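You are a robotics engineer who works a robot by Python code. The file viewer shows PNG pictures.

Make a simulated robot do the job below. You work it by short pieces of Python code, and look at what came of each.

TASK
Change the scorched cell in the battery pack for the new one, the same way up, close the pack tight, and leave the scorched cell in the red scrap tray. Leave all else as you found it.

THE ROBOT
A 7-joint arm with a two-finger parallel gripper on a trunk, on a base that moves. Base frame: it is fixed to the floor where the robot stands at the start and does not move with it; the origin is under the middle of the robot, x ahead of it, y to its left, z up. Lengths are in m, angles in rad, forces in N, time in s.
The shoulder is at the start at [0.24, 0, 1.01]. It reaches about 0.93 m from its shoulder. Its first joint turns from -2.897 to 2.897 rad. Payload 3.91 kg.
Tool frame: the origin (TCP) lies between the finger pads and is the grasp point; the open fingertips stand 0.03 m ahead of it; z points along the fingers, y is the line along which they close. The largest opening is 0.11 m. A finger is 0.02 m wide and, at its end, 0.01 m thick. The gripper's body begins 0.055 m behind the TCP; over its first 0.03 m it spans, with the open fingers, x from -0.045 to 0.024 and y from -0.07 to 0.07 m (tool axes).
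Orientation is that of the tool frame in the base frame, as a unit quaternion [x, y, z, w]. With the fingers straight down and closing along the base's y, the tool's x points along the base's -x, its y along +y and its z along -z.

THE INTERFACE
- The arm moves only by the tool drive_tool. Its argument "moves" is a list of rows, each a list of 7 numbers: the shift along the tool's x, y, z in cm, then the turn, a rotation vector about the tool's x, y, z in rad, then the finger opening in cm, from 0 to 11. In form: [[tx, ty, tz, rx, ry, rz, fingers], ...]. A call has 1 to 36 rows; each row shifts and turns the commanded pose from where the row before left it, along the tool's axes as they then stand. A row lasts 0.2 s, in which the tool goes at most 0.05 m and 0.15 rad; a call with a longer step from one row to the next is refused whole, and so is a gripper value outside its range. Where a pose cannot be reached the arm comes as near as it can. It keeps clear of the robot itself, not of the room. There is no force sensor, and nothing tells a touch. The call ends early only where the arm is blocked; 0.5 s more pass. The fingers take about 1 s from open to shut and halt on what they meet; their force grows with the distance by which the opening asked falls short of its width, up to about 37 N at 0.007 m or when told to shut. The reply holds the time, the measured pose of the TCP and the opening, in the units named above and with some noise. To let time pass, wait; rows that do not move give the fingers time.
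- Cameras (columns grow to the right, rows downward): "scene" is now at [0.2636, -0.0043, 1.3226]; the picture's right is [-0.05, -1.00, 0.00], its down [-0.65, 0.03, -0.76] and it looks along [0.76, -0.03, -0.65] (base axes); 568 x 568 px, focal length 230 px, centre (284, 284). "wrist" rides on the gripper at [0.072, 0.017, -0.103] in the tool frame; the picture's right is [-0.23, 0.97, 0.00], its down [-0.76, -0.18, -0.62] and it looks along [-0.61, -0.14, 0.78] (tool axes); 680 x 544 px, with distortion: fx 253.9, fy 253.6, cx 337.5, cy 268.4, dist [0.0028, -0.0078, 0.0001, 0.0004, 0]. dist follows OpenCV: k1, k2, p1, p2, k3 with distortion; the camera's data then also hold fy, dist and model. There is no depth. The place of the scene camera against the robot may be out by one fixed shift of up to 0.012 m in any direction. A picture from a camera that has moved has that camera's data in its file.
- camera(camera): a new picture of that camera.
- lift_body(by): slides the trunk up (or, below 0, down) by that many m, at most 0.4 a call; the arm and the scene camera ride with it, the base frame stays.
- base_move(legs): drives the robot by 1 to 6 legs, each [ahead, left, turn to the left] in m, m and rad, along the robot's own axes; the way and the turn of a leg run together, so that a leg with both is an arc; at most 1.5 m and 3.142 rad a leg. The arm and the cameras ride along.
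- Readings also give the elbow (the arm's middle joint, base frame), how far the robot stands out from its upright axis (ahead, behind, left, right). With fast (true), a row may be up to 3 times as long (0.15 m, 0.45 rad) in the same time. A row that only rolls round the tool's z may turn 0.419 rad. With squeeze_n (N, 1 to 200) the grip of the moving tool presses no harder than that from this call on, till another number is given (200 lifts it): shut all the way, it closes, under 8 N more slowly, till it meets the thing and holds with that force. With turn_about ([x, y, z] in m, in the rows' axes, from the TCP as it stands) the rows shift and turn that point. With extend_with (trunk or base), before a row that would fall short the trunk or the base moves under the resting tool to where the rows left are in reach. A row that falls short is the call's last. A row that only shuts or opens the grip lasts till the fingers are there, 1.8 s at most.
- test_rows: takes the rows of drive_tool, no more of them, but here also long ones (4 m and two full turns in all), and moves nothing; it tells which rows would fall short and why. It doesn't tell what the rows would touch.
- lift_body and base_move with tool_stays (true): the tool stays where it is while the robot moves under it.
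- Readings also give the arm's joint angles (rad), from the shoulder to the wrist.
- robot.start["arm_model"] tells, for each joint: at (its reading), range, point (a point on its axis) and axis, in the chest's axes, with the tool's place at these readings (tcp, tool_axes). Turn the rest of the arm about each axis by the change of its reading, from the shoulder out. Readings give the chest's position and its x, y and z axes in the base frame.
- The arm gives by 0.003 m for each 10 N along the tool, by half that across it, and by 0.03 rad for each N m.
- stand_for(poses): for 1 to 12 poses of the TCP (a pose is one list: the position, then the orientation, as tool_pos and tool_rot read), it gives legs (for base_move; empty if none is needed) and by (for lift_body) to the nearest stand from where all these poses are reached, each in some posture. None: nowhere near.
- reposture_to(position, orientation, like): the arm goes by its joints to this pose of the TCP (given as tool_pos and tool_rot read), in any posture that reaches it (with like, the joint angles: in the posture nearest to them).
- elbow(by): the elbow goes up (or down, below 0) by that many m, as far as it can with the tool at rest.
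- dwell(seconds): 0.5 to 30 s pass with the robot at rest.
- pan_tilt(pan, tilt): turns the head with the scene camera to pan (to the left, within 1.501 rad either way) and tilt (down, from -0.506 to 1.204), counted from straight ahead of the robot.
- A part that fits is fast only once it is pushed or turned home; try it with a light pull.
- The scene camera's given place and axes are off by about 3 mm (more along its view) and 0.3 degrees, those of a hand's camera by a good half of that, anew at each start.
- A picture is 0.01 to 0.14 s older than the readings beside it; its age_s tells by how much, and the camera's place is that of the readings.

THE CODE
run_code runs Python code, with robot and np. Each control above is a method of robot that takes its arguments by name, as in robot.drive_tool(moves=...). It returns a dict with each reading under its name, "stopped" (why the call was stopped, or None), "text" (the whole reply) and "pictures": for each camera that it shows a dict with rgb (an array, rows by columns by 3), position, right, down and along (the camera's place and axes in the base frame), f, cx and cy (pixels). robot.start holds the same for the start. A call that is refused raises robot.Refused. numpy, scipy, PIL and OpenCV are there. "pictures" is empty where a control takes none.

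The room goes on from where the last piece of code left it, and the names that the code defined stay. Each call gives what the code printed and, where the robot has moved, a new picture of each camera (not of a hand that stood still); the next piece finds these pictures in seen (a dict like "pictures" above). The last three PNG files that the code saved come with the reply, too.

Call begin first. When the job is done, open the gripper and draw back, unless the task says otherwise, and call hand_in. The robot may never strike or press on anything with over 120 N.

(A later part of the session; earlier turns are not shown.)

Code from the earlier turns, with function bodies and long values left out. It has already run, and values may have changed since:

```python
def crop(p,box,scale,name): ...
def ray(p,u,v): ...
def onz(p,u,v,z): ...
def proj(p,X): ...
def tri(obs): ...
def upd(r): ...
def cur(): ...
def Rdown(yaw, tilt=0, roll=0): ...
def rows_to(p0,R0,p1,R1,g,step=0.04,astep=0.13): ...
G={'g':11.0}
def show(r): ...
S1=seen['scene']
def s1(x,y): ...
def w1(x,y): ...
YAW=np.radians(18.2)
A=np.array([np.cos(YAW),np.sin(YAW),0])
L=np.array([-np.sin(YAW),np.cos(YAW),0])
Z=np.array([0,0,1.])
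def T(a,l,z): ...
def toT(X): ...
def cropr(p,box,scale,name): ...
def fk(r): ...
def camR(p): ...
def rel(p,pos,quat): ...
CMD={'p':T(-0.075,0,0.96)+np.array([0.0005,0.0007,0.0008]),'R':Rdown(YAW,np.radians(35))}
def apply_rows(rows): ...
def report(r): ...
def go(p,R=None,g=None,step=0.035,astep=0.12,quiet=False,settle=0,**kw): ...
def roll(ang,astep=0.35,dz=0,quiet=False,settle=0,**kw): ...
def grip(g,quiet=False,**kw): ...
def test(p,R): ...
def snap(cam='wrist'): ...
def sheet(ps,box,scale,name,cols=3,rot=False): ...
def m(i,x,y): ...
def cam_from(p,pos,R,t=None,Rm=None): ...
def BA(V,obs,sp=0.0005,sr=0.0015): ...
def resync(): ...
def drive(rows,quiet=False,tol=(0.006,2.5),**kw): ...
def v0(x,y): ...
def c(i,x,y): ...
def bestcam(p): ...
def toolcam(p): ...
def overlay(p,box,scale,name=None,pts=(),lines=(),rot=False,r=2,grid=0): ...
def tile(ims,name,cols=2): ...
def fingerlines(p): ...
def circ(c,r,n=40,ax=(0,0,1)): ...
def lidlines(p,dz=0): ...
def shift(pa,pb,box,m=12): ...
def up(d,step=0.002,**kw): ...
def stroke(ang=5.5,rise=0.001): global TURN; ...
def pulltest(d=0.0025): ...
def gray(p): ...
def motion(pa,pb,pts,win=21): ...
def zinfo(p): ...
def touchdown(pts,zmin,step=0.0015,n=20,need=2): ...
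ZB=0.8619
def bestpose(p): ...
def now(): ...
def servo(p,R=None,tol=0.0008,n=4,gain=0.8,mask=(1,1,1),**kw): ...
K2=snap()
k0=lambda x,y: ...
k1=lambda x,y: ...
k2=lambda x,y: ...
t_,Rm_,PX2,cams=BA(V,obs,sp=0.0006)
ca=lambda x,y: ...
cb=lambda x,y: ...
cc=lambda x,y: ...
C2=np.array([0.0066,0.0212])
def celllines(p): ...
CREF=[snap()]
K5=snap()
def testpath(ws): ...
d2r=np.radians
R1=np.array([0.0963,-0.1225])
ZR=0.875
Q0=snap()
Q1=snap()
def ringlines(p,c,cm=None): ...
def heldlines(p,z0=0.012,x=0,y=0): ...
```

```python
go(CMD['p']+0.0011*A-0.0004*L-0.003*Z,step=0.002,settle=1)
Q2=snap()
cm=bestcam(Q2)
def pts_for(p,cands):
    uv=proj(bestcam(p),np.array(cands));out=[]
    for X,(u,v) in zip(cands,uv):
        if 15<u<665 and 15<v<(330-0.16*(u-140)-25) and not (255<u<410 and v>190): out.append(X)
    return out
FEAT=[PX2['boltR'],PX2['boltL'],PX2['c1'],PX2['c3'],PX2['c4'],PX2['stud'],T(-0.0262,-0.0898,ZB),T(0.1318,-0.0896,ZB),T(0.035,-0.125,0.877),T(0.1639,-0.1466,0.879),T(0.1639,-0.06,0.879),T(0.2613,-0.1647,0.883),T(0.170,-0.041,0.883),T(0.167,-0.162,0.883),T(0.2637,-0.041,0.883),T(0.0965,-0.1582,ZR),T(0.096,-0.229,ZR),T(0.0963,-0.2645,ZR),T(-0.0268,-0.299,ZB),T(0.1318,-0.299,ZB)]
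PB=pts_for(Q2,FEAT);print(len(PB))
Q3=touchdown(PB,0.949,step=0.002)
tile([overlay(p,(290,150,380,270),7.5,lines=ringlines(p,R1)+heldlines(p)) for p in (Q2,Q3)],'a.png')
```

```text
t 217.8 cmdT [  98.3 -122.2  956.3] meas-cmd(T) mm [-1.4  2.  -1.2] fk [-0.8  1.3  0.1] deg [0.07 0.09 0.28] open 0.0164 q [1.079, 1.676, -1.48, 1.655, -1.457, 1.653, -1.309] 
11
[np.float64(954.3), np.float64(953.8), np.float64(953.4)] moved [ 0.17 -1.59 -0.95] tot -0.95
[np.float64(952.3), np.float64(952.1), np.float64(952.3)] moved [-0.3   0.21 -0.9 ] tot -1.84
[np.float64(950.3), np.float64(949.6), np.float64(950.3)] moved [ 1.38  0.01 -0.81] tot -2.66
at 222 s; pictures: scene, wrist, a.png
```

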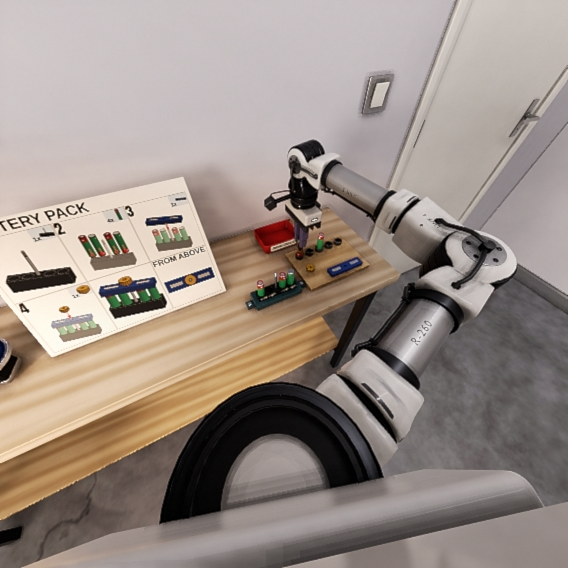

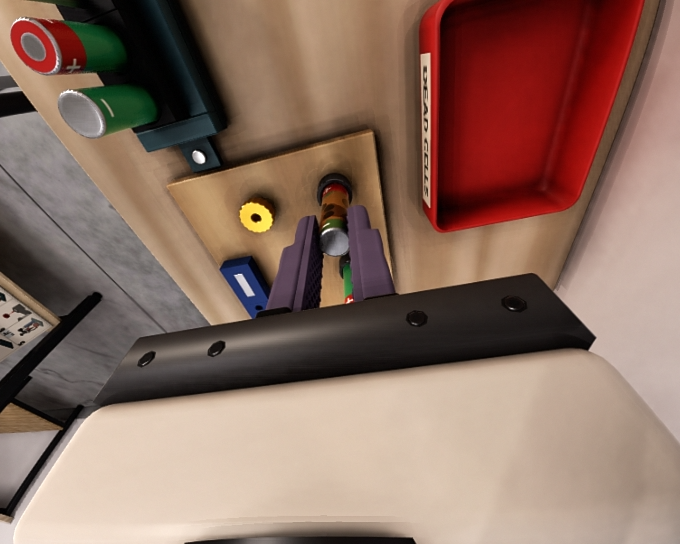

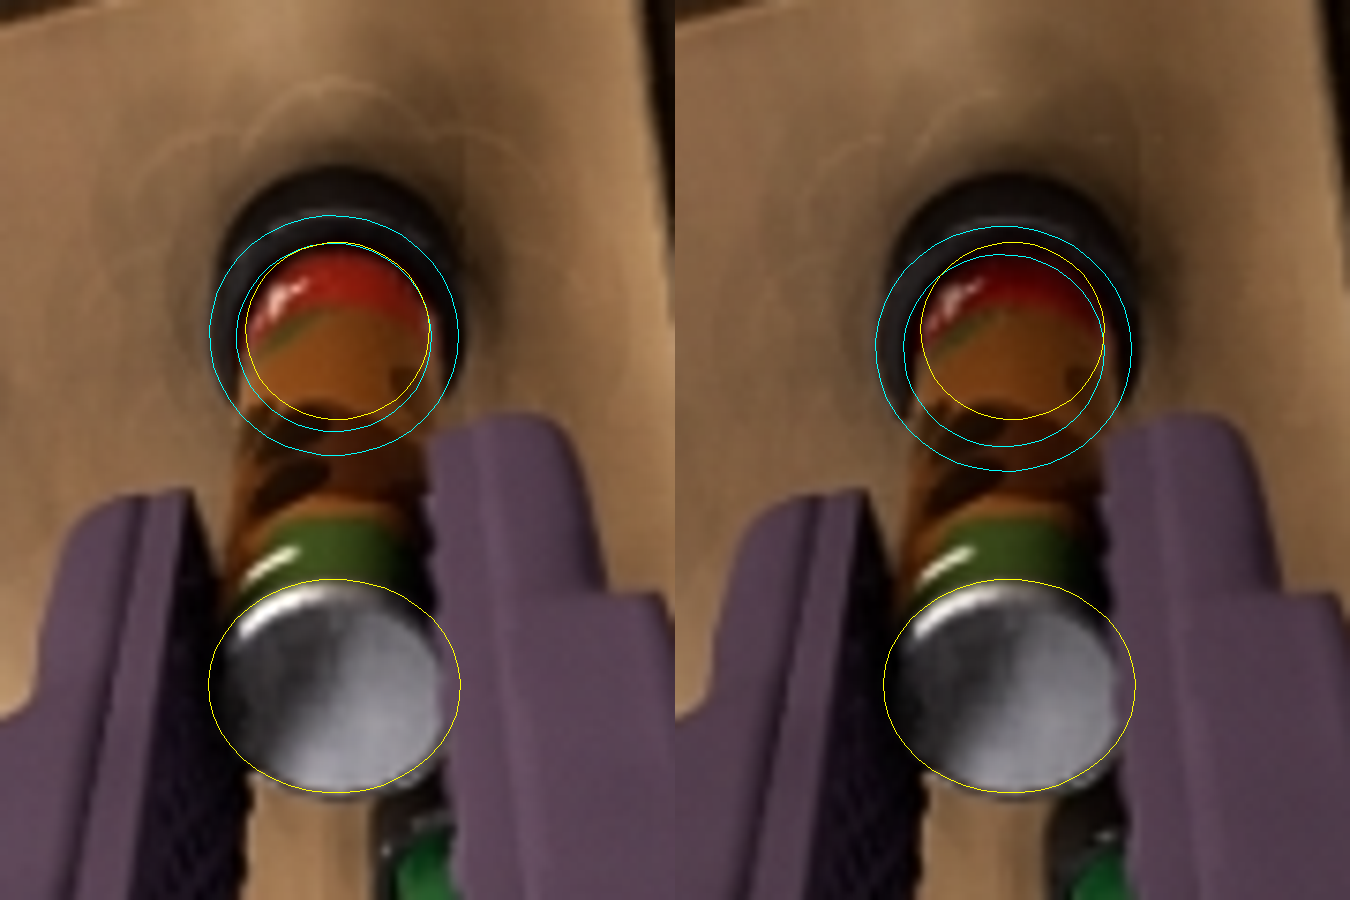

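```python
PB=[PX2['boltR'],PX2['c3'],PX2['c4'],T(-0.0262,-0.0898,ZB),T(0.1318,-0.0896,ZB),T(0.035,-0.125,0.877),T(0.1639,-0.1466,0.879),T(0.1639,-0.06,0.879)]
go(CMD['p']-0.0005*A-0.005*Z,step=0.002,settle=1)
Q4=touchdown(PB,0.935,step=0.002,need=1)
overlay(Q4,(0,0,680,330),2,'a.png',pts=proj(bestcam(Q4),np.array(PB)))
```

```text
t 223.4 cmdT [  97.8 -122.2  945.3] meas-cmd(T) mm [-1.5 -0.3 -0.6] fk [-1.3  0.3 -0.5] deg [ 0.09 -0.07  0.28] open 0.0164 q [1.084, 1.662, -1.496, 1.662, -1.471, 1.637, -1.311] 
[np.float64(943.3), np.float64(942.9), np.float64(943.7)] moved [ 0.5   1.01 -2.02] tot -2.02
[np.float64(941.3), np.float64(939.9), np.float64(939.9)] moved [-0.33 -0.89 -3.1 ] tot -5.12
[np.float64(939.3), np.float64(939.4), np.float64(939.2)] moved [-0.01  0.75 -0.94] tot -6.06
[np.float64(937.3), np.float64(939.4), np.float64(939.0)] moved [ 0.15 -0.43 -0.23] tot -6.29
touch
at 229 s; pictures: scene, wrist, a.png
```

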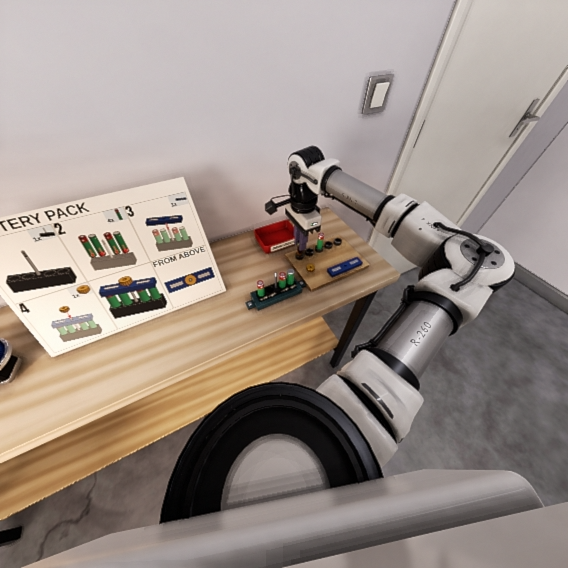

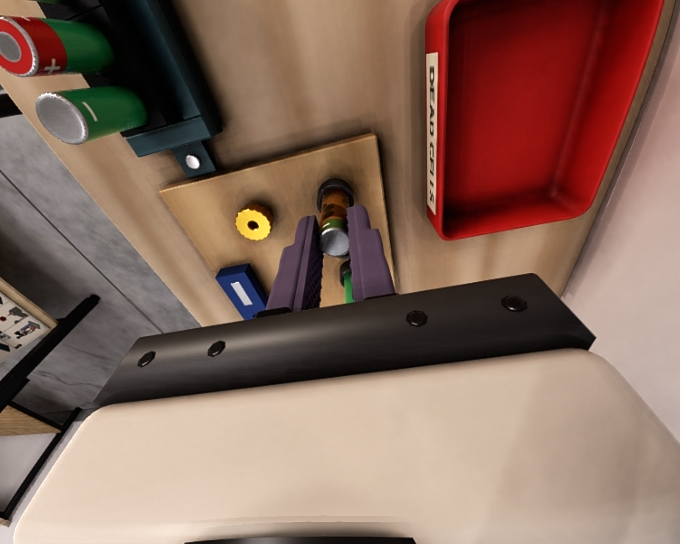

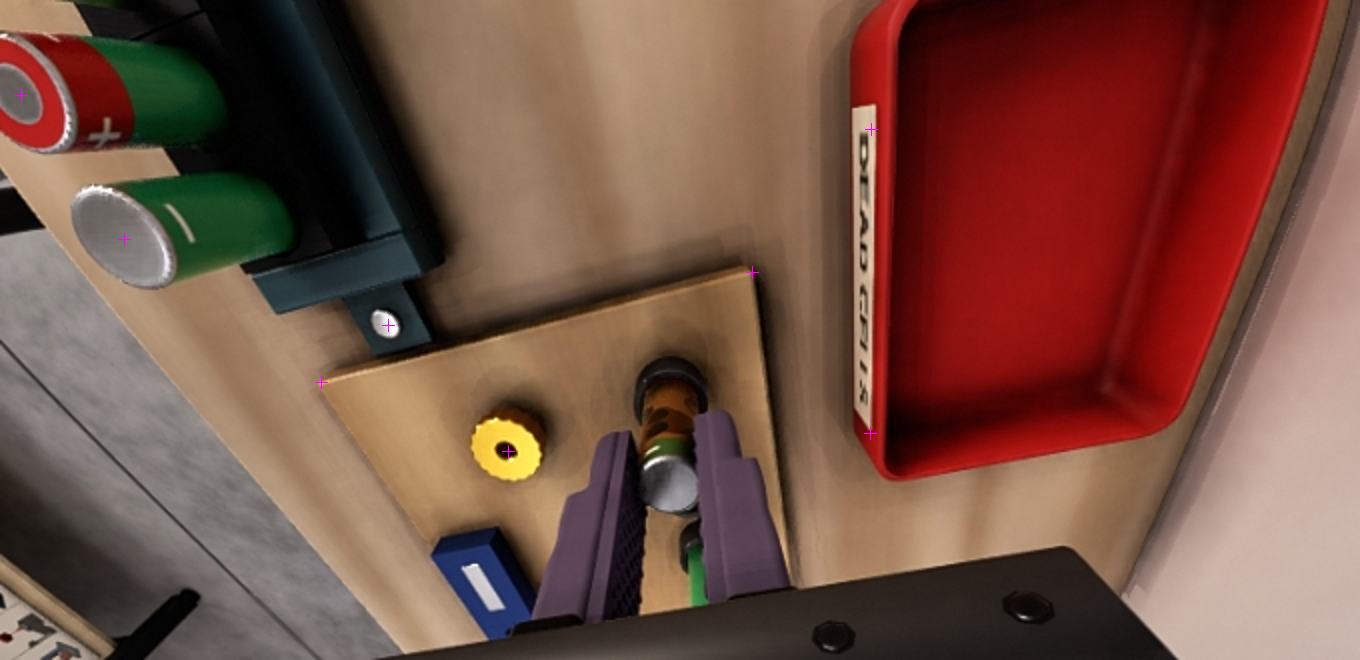

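```python
up(0.002,quiet=True,settle=1)
grip(2.2,quiet=True);grip(3.6,quiet=True)
Q5=snap()
print('sheet corner',(toT(onz(bestcam(K2),157,40,0.853))*1000).round(),(toT(onz(S1,245,287,0.853))*1000).round())
X,e=tri([(S1,222,183),(seen['scene'],184,177)]);print((toT(X)*1000).round(),e)
GP=np.array([0,0,0.029])
def tcp_for(g,R,gp=None): return np.array(g)-R.apply(GP if gp is None else gp)
def RT(t): return Rdown(YAW-np.pi/2,d2r(t))
def arc(g,t0,t1,n=None,gp=None,settle=1,g1=None,quiet=False):
    # rotate about grip point g (base frame) from tilt t0 to t1 (deg), g may slide to g1
    n=n or int(np.ceil(abs(t1-t0)/4));p,R=CMD['p'],CMD['R'];rows=[]
    g=np.array(g);g1=g if g1 is None else np.array(g1)
    for i in range(1,n+1):
        R1=RT(t0+(t1-t0)*i/n);gi=g+(g1-g)*i/n
        p1=tcp_for(gi,R1,gp);rows+=rows_to(p,R,p1,R1,G['g'],step=0.04,astep=0.14);p,R=p1,R1
    return drive(rows+[[0,0,0,0,0,0,G['g']]]*settle,quiet,tol=(0.008,3))
gpt=T(0.0968,-0.1225,0.909)
testpath([(tcp_for(gpt,RT(20)),RT(20)),(tcp_for(gpt,RT(45)),RT(45)),(tcp_for(gpt+0.09*Z,RT(45)),RT(45)),(tcp_for(T(0.21,-0.12,1.0),RT(0)),RT(0)),(tcp_for(T(0.21,-0.12,0.95),RT(-45)),RT(-45)),(tcp_for(T(0.21,-0.12,0.865),RT(-45)),RT(-45))])
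overlay(Q5,(290,150,380,270),7.5,'a.png',lines=ringlines(Q5,R1)+heldlines(Q5))
```

```text
sheet corner [ 82. 123. 853.] [ 81. 119. 853.]
[ 230.  119. 1117.] [array([-0.,  0.]), array([0., 0.])]
6 every row is in reach
at 232 s; pictures: scene, wrist, a.png
```

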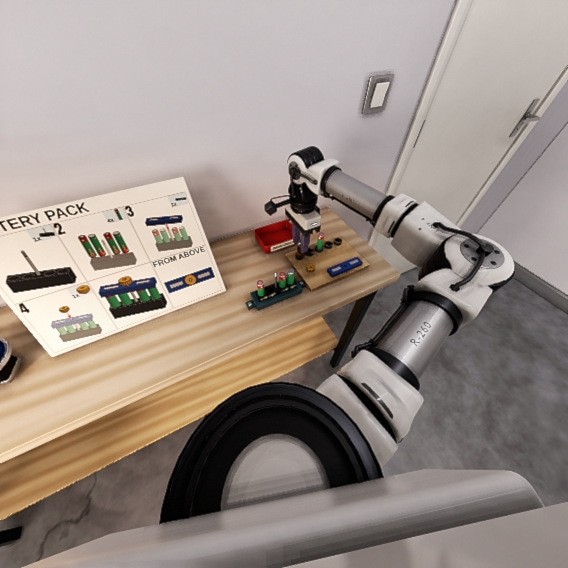

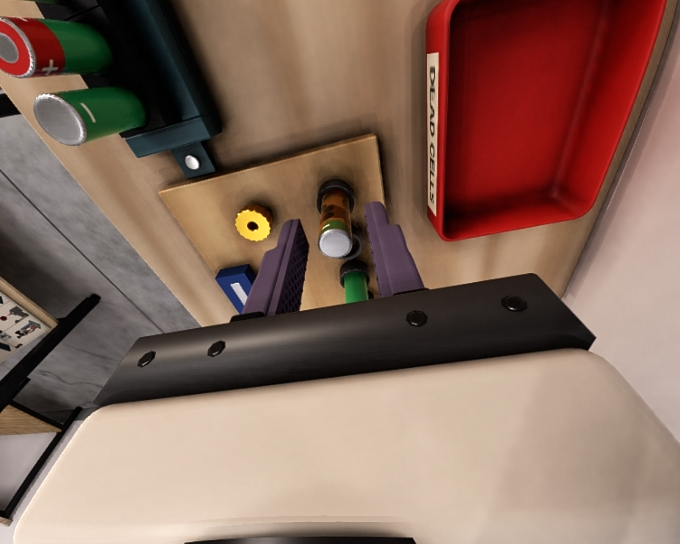

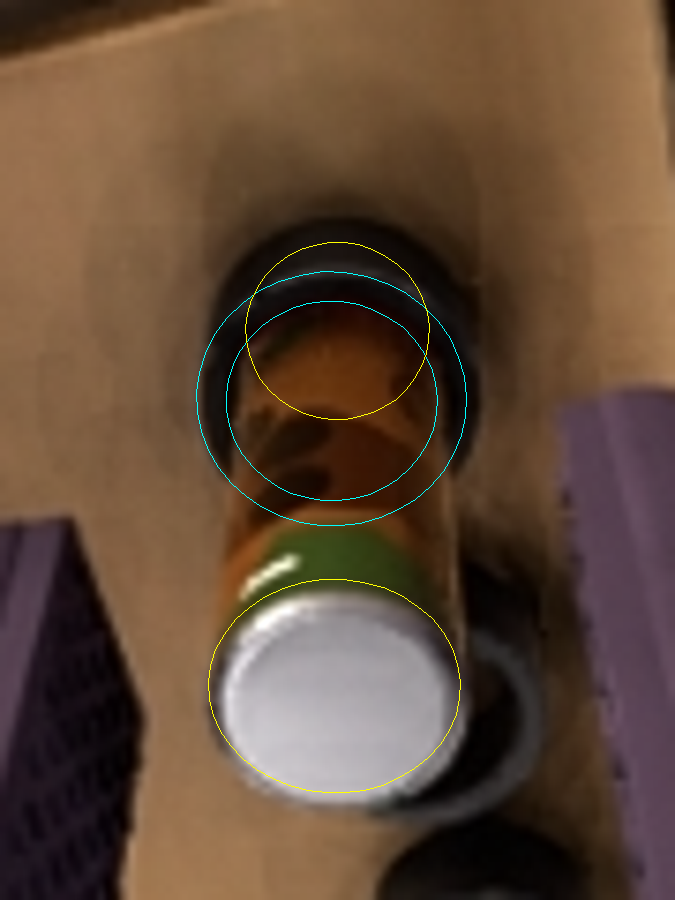

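```python
gpt=T(0.0972,-0.1230,0.909)
arc(gpt,0,25)
Sa=robot.camera(camera='scene')['pictures']['scene']
arc(gpt,25,45)
servo(tcp_for(gpt,RT(45)))
Q6=snap()
def cylines(cm,c0,c1,r=0.009,col='cyan'):
    ax=np.array(c1)-np.array(c0)
    return [(proj(cm,circ(c,r,ax=ax)),col) for c in (c0,c1)]
overlay(Q6,(270,140,410,290),6,'a.png',lines=cylines(bestcam(Q6),T(0.0972,-0.1230,ZB),T(0.0972,-0.1230,ZB+0.065))+fingerlines(Q6),rot=True)
crop(robot.camera(camera='scene')['pictures']['scene'],(200,150,400,330),5,'b.png')
```

```text
t 233.8 cmdT [  97.2 -110.7  935.3] meas-cmd(T) mm [-1.7  0.4  0.2] fk [-1.8  0.8  0.2] deg [ 0.23 -0.22  0.19] open 0.0358 q [1.009, 1.791, -1.648, 1.861, -1.761, 1.648, -1.052] 
t 235.1 cmdT [  97.2 -102.5  929.5] meas-cmd(T) mm [-1.3  1.2 -1.4] fk [-1.  -0.2 -1.4] deg [-0.14 -0.13  0.25] open 0.0358 q [0.873, 1.864, -1.82, 1.939, -1.974, 1.761, -0.853] 
servo: at [  98.  -102.2  928.9] cmd [  99.5 -102.1  930.5] after 3
at 239 s; pictures: scene, wrist, a.png, b.png
```

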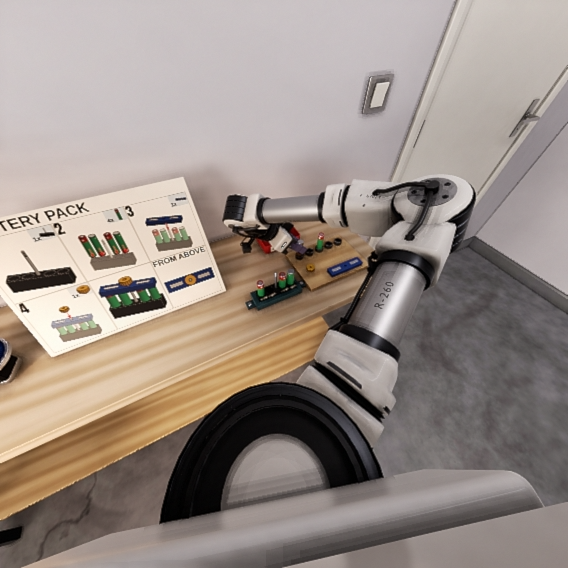

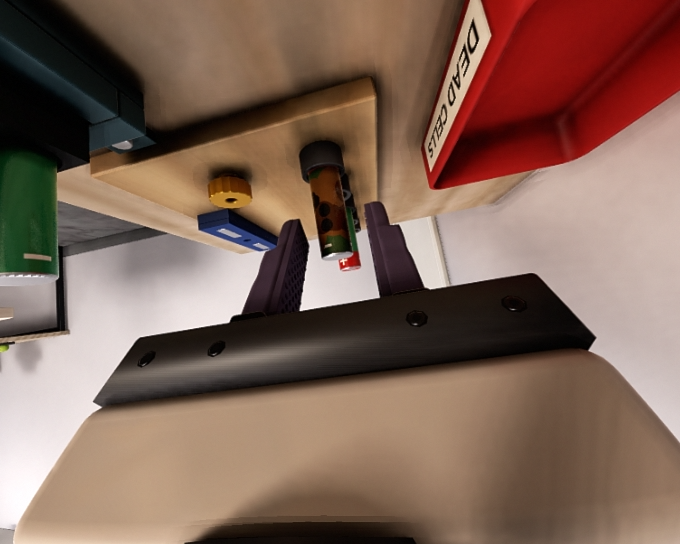

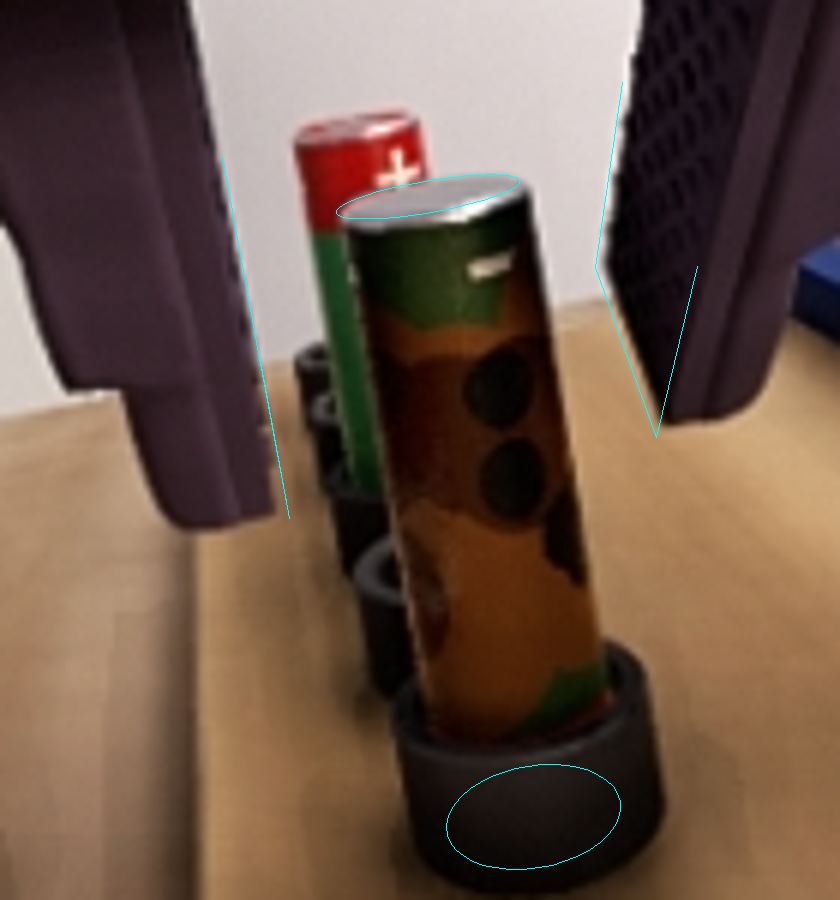

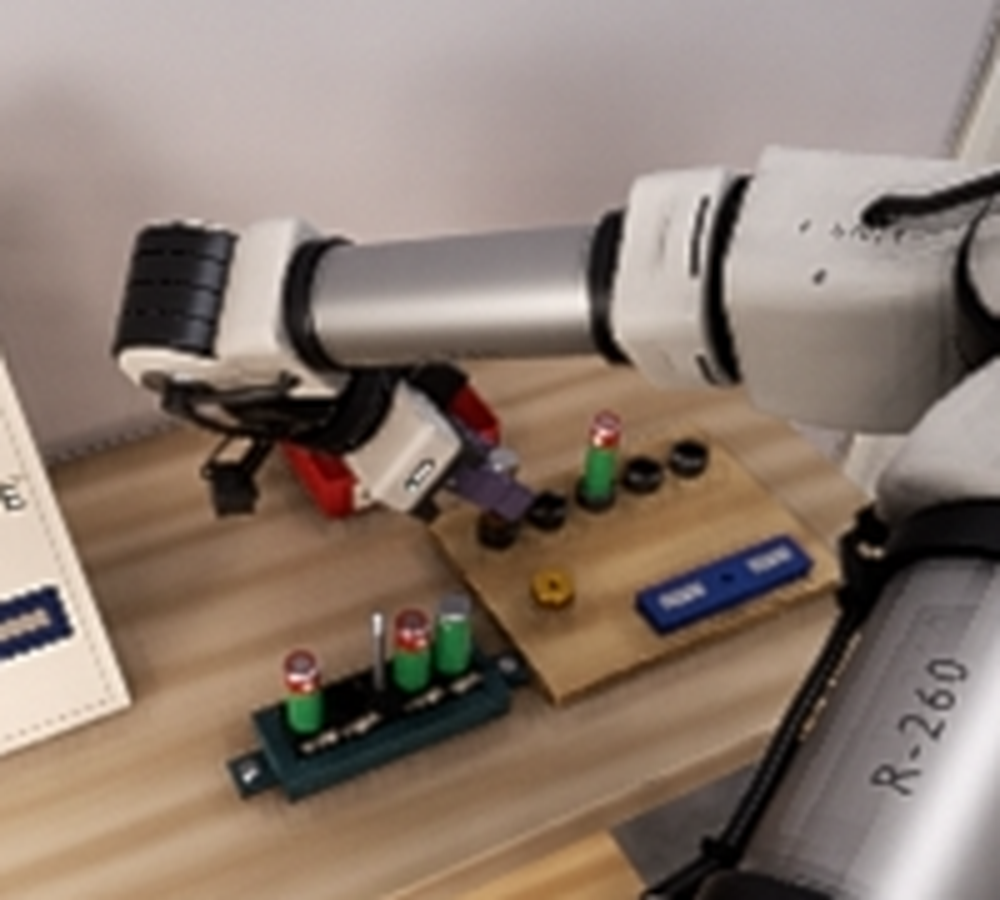

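```python
go(CMD['p']-0.0016*A-0.001*L,step=0.002,settle=1)
Q7=snap()
grip(0)
Q8=snap()
up(0.02,step=0.003,quiet=True);up(0.025,step=0.01,settle=1)
Q9=snap()
tile([overlay(p,(270,130,410,290),3.4,rot=True) for p in (Q7,Q8,Q9)],'a.png',cols=3)
```

```text
t 239.6 cmdT [  97.9 -103.1  930.5] meas-cmd(T) mm [-0.3  0.4 -0.5] fk [-1.2  0.1 -1.6] deg [0.02 0.02 0.12] open 0.0358 q [0.873, 1.866, -1.819, 1.936, -1.97, 1.759, -0.857] 
t 240.9 cmdT [  97.9 -103.1  930.5] meas-cmd(T) mm [-0.2  0.4 -0.4] fk [-1.2  0.1 -1.6] deg [0.02 0.02 0.12] open 0.0165 q [0.873, 1.866, -1.819, 1.936, -1.97, 1.759, -0.857] 
t 244.4 cmdT [  97.9 -103.1  975.5] meas-cmd(T) mm [-0.  -0.  -0.1] fk [ 0.1  0.4 -0.9] deg [0.02 0.02 0.12] open 0.0165 q [0.897, 1.943, -1.73, 1.927, -1.888, 1.791, -0.92]
at 245 s; pictures: scene, wrist, a.png
```

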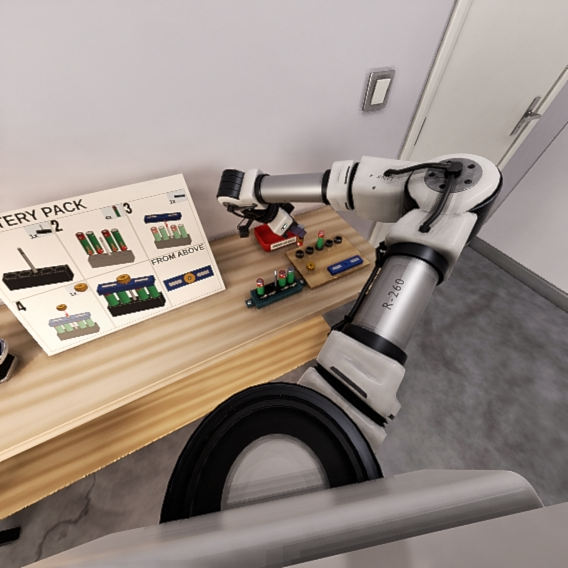

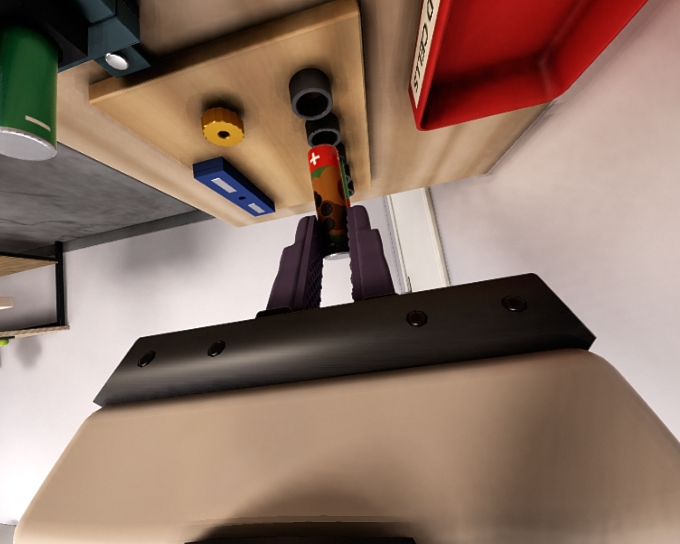

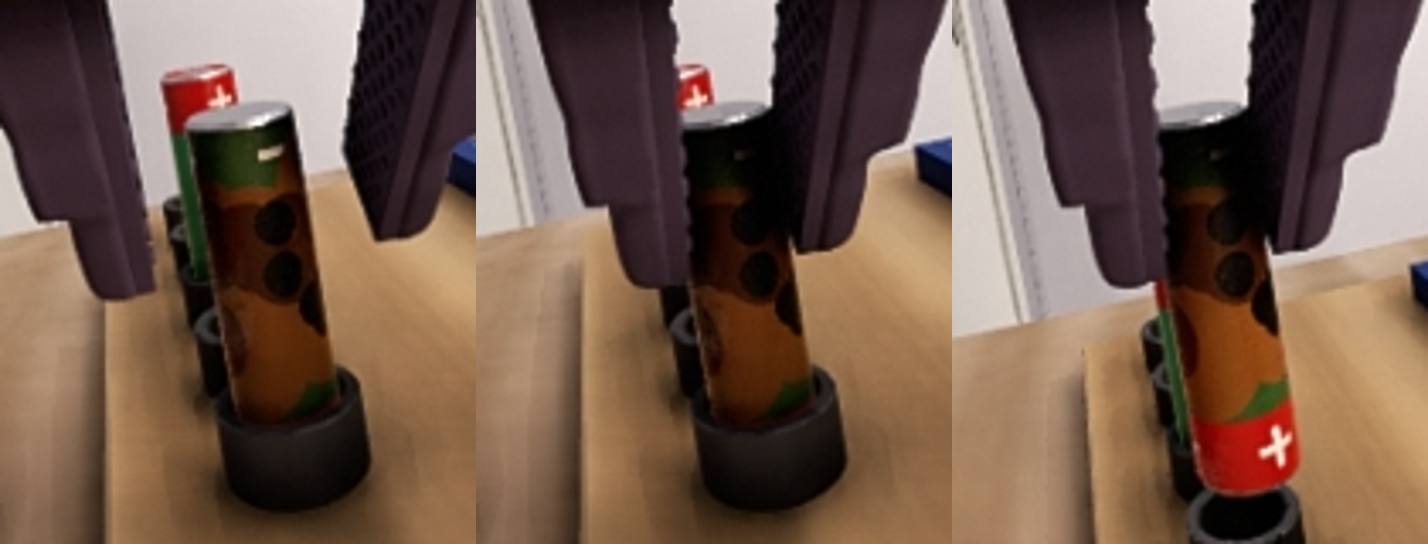

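```python
def gnow(gp=None): return CMD['p']+CMD['R'].apply(GP if gp is None else gp)
g0=gnow()
arc(g0,45,0,g1=T(0.15,-0.12,0.99),settle=0)
arc(T(0.15,-0.12,0.99),0,-45,g1=T(0.207,-0.118,0.96))
go(tcp_for(T(0.207,-0.118,0.905),RT(-45)),step=0.01,settle=1)
Q10=snap()
crop(robot.camera(camera='scene')['pictures']['scene'],(230,150,430,330),5,'b.png')
```

```text
t 247.7 cmdT [ 150. -120. 1019.] meas-cmd(T) mm [-1.6  0.3 -0.9] fk [-0.9  0.1 -1.4] deg [-0.13 -0.19  0.03] open 0.0165 q [0.918, 1.775, -1.433, 1.408, -1.391, 1.737, -1.372] 
t 250.5 cmdT [ 207.  -138.5  980.5] meas-cmd(T) mm [-2.  -1.3 -0.6] fk [-1.4 -0.  -0.6] deg [-0.17 -0.22  0.13] open 0.0165 q [0.569, 1.576, -1.297, 0.442, -1.059, 1.981, -1.826] 
t 252.1 cmdT [ 207.  -138.5  925.5] meas-cmd(T) mm [-0.8 -0.9 -3.8] fk [-0.2 -0.9 -4.4] deg [-0.09 -0.1   0.09] open 0.0165 q [0.576, 1.496, -1.319, 0.454, -1.093, 1.918, -1.878]
at 253 s; pictures: scene, wrist, b.png
```

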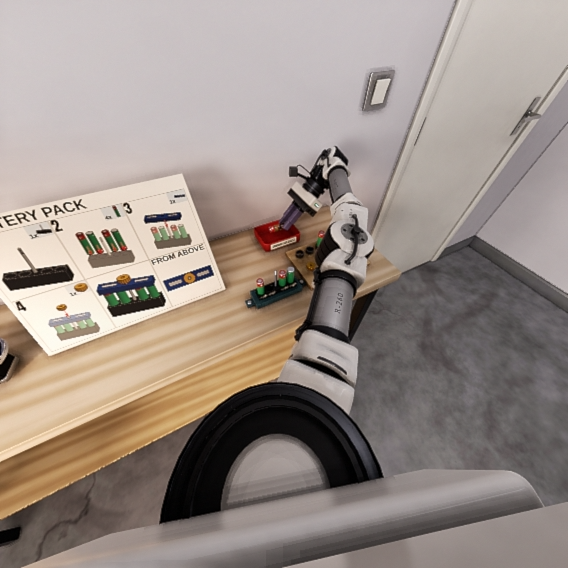

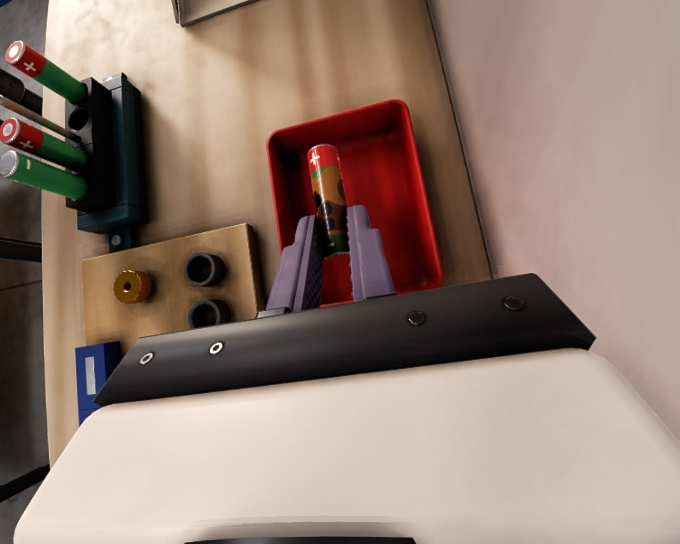

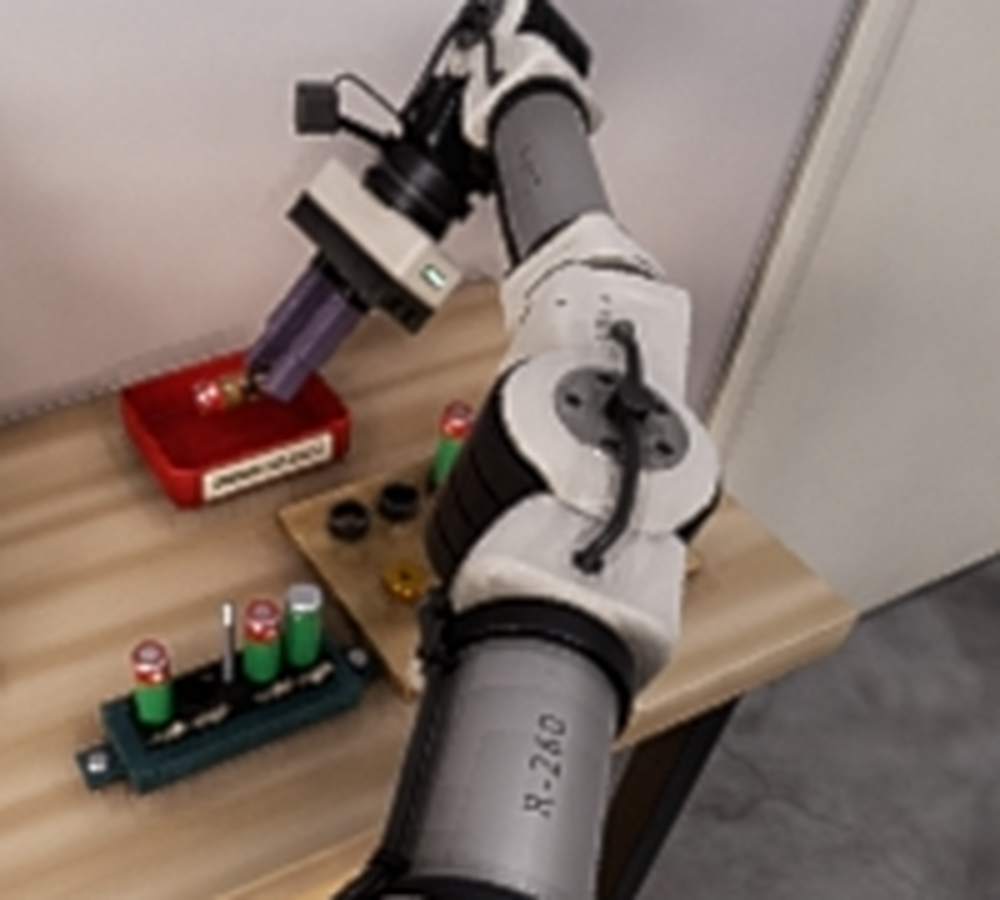

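```python
go(tcp_for(T(0.207,-0.111,0.880),RT(-45)),step=0.005,settle=2)
Q11=snap()
PB=[PX2['boltR'],T(0.1318,-0.0896,ZB),T(0.035,-0.125,0.877),T(0.0965,-0.1225,ZR),T(0.170,-0.041,0.883),T(0.2637,-0.041,0.883),T(0.082,0.123,0.853)]
Q12=touchdown(PB,0.882,step=0.002,need=2)
overlay(Q12,(0,0,680,330),2,'a.png',pts=proj(bestcam(Q12),np.array(PB)))
```

```text
t 254.3 cmdT [ 207.  -131.5  900.5] meas-cmd(T) mm [-1.4 -0.8 -2.5] fk [-1.2 -1.  -2.4] deg [-0.15 -0.19  0.06] open 0.0165 q [0.607, 1.454, -1.326, 0.531, -1.1, 1.874, -1.859] 
[np.float64(898.5), np.float64(896.6), np.float64(896.1)] moved [-0.87  0.29 -2.76] tot -2.76
[np.float64(896.5), np.float64(895.3), np.float64(894.8)] moved [ 0.57  0.99 -1.41] tot -4.17
[np.float64(894.5), np.float64(893.3), np.float64(892.9)] moved [ 0.11  0.   -1.75] tot -5.92
[np.float64(892.5), np.float64(890.9), np.float64(891.1)] moved [ 0.03 -0.15 -2.48] tot -8.4
[np.float64(890.5), np.float64(888.4), np.float64(888.3)] moved [ 0.01 -0.63 -4.64] tot -13.04
[np.float64(888.5), np.float64(888.1), np.float64(887.0)] moved [ 0.09 -0.05 -1.39] tot -14.43
[np.float64(886.5), np.float64(885.7), np.float64(883.9)] moved [ 0.42 -0.39 -2.84] tot -17.26
[np.float64(884.5), np.float64(883.4), np.float64(883.4)] moved [ 0.45  0.84 -1.01] tot -18.27
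[np.float64(882.5), np.float64(882.7), np.float64(882.3)] moved [-0.25 -0.35 -1.15] tot -19.43
at 266 s; pictures: scene, wrist, a.png
```

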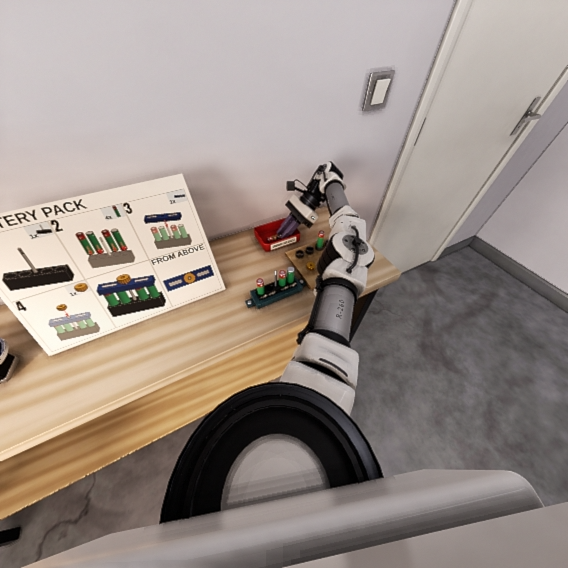

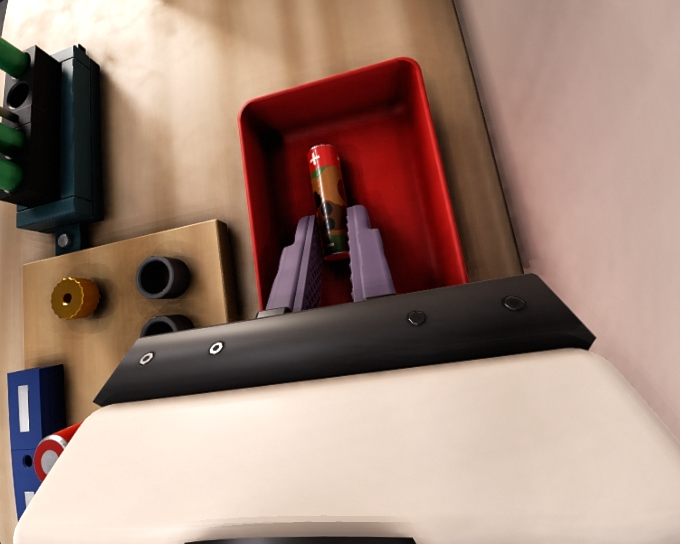

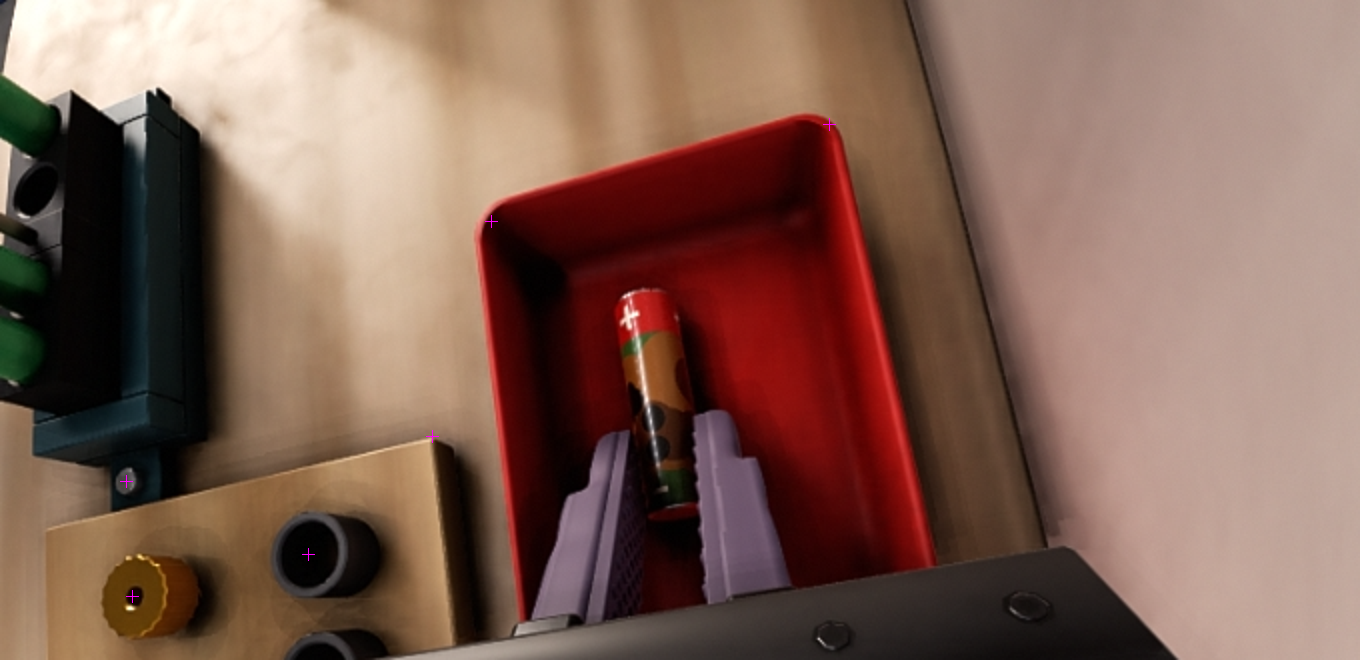

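```python
up(0.001,quiet=True,settle=1)
grip(2.2,quiet=True)
Q13=snap()
grip(3.0,quiet=True)
up(0.02,step=0.005,quiet=True)
Q14=snap()
up(0.06,step=0.015,settle=1)
Q15=snap()
tile([overlay(p,(230,50,470,300),2) for p in (Q13,Q14,Q15)],'a.png',cols=3)
```

```text
t 272.0 cmdT [ 207.  -131.5  963.5] meas-cmd(T) mm [-1.   0.6 -0.2] fk [-0.6 -0.9  0.4] deg [ 0.06 -0.08  0.08] open 0.0295 q [0.604, 1.538, -1.286, 0.529, -1.065, 1.941, -1.794]
at 273 s; pictures: scene, wrist, a.png
```

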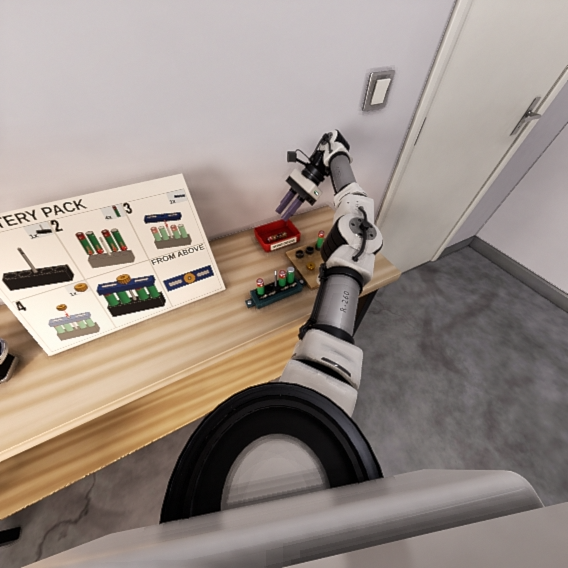

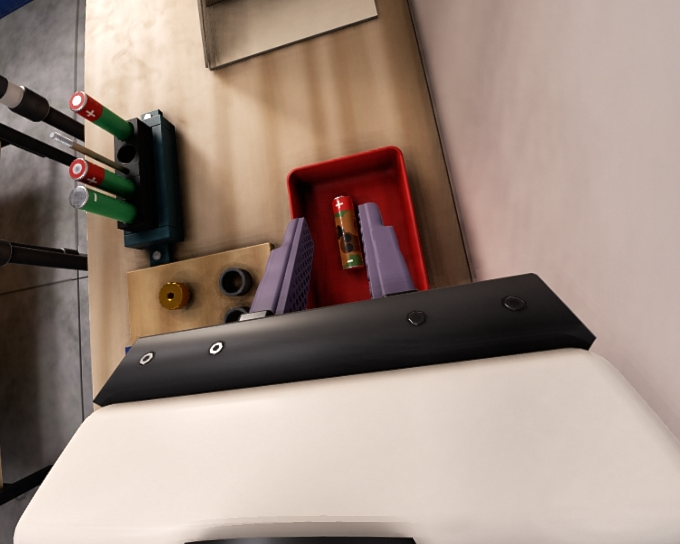

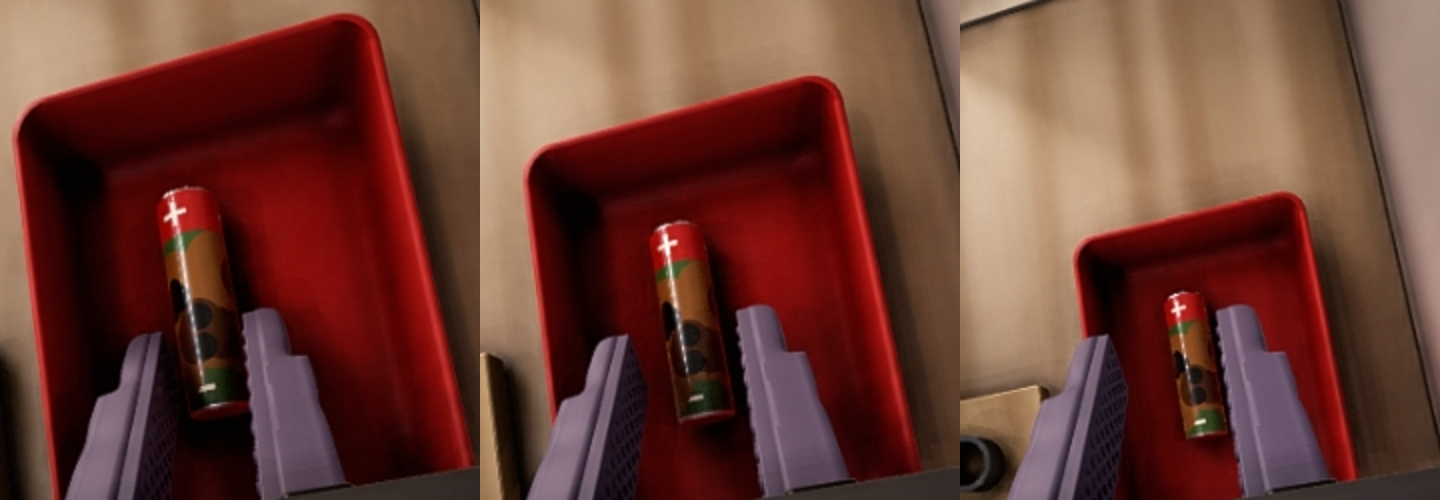

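```python
R3=np.array([0.0968,-0.1938])
G['g']=3.6
arc(gnow(),-45,0,g1=T(0.15,-0.15,0.99),settle=0,quiet=True)
arc(T(0.15,-0.15,0.99),0,45,g1=T(0.0968,-0.17,0.95))
Q16=snap()
gpt=T(*R3,0.907)
go(tcp_for(gpt,RT(45)),step=0.006,settle=2)
servo(tcp_for(gpt,RT(45)))
Q17=snap()
tile([overlay(p,(270,110,410,290),5,lines=cylines(bestcam(p),T(*R3,ZB),T(*R3,ZB+0.065))+fingerlines(p),rot=True) for p in (Q16,Q17)],'a.png')
```

```text
t 278.4 cmdT [  96.8 -149.5  970.5] meas-cmd(T) mm [ 0.  -1.3 -1.4] fk [ 0.1 -0.7 -2.1] deg [-0.14 -0.13  0.25] open 0.0357 q [0.965, 1.927, -1.749, 1.881, -1.946, 1.723, -1.009] 
t 281.2 cmdT [  96.8 -173.3  927.5] meas-cmd(T) mm [-1.2  1.3 -1.9] fk [-0.3  2.  -1.1] deg [ 0.05 -0.13  0.18] open 0.0357 q [0.97, 1.873, -1.827, 1.857, -2.019, 1.66, -1.002] 
servo: at [  96.6 -172.9  927.1] cmd [  96.7 -173.7  928.3] after 2
at 284 s; pictures: scene, wrist, a.png
```

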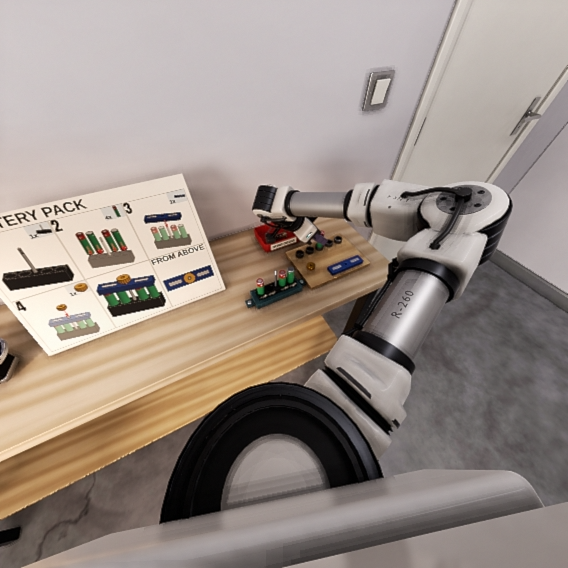

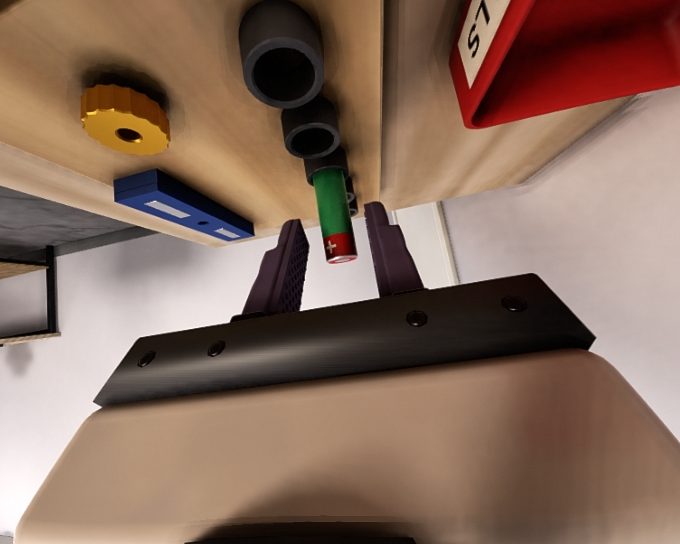

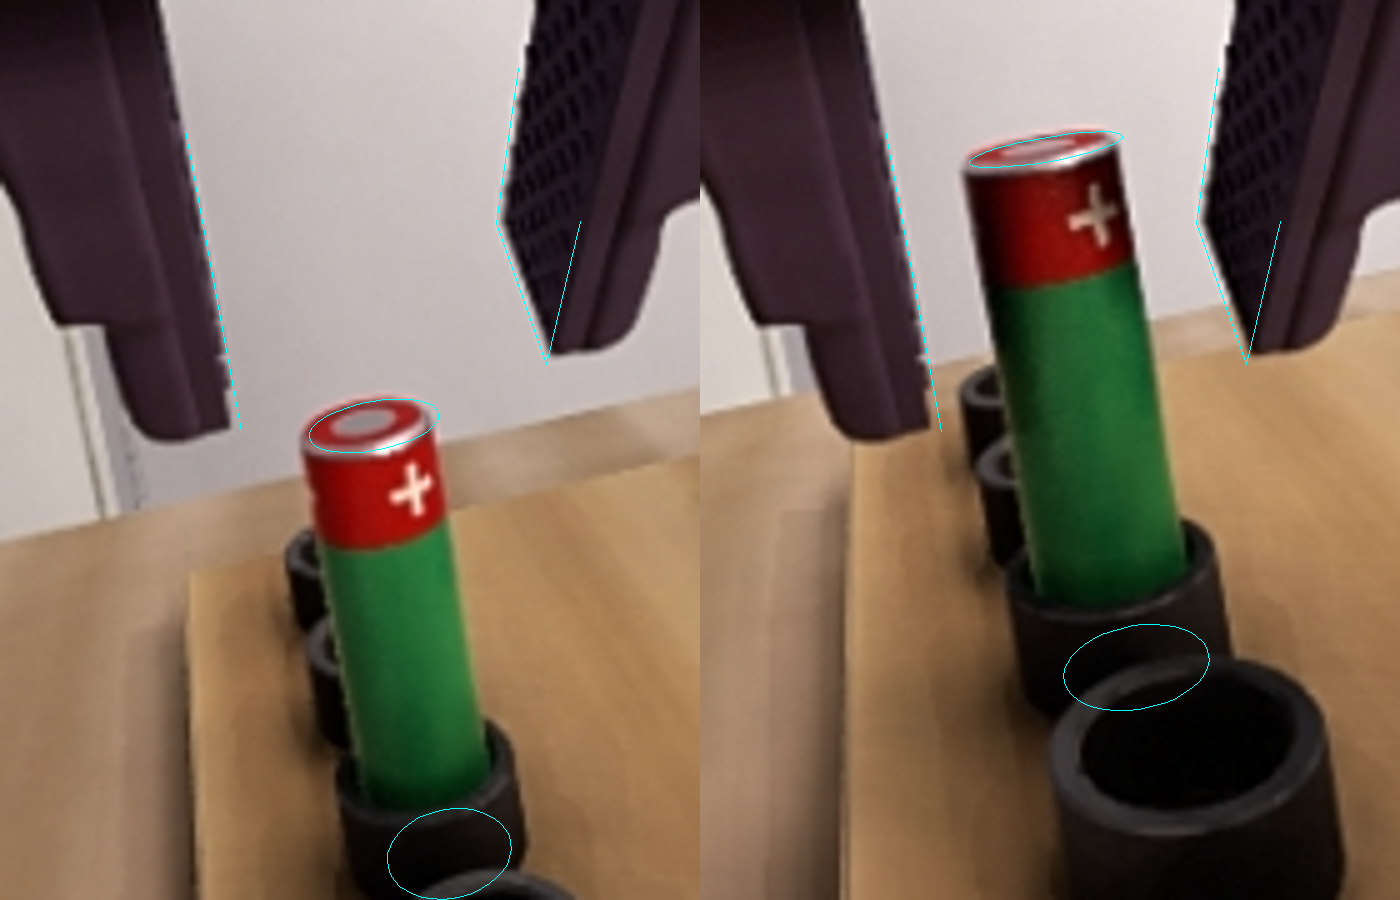

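```python
go(CMD['p']+0.0007*A,step=0.002,settle=1,quiet=True)
grip(0)
Q18=snap()
up(0.02,step=0.003,quiet=True);up(0.025,step=0.01,quiet=True)
Q19=snap()
FL=np.array([0.047,-0.235])
arc(gnow(),45,-45,g1=T(*FL,0.945))
go(tcp_for(T(*FL,0.895),RT(-45)),step=0.008,settle=2)
Q20=snap()
tile([overlay(p,(270,130,410,290),3.4,rot=True) for p in (Q18,Q19,Q20)],'a.png',cols=3)
```

```text
t 285.7 cmdT [  97.4 -173.7  928.3] meas-cmd(T) mm [-1.1  1.1 -1. ] fk [ 0.1  1.5 -1.4] deg [ 0.04 -0.07  0.32] open 0.0169 q [0.97, 1.874, -1.827, 1.854, -2.019, 1.656, -1.005] 
t 294.6 cmdT [  47.  -255.5  965.5] meas-cmd(T) mm [-1.8 -0.7 -0. ] fk [-2.6 -1.4 -1.6] deg [-0.19  0.11  0.19] open 0.0169 q [1.023, 1.625, -1.552, 0.771, -0.836, 2.004, -1.96] 
t 296.5 cmdT [  47.  -255.5  915.5] meas-cmd(T) mm [-1.4 -1.1 -1.1] fk [-0.9 -0.3 -1.2] deg [-0.23  0.13  0.1 ] open 0.0169 q [1.026, 1.543, -1.576, 0.784, -0.895, 1.941, -2.009]
at 297 s; pictures: scene, wrist, a.png
```

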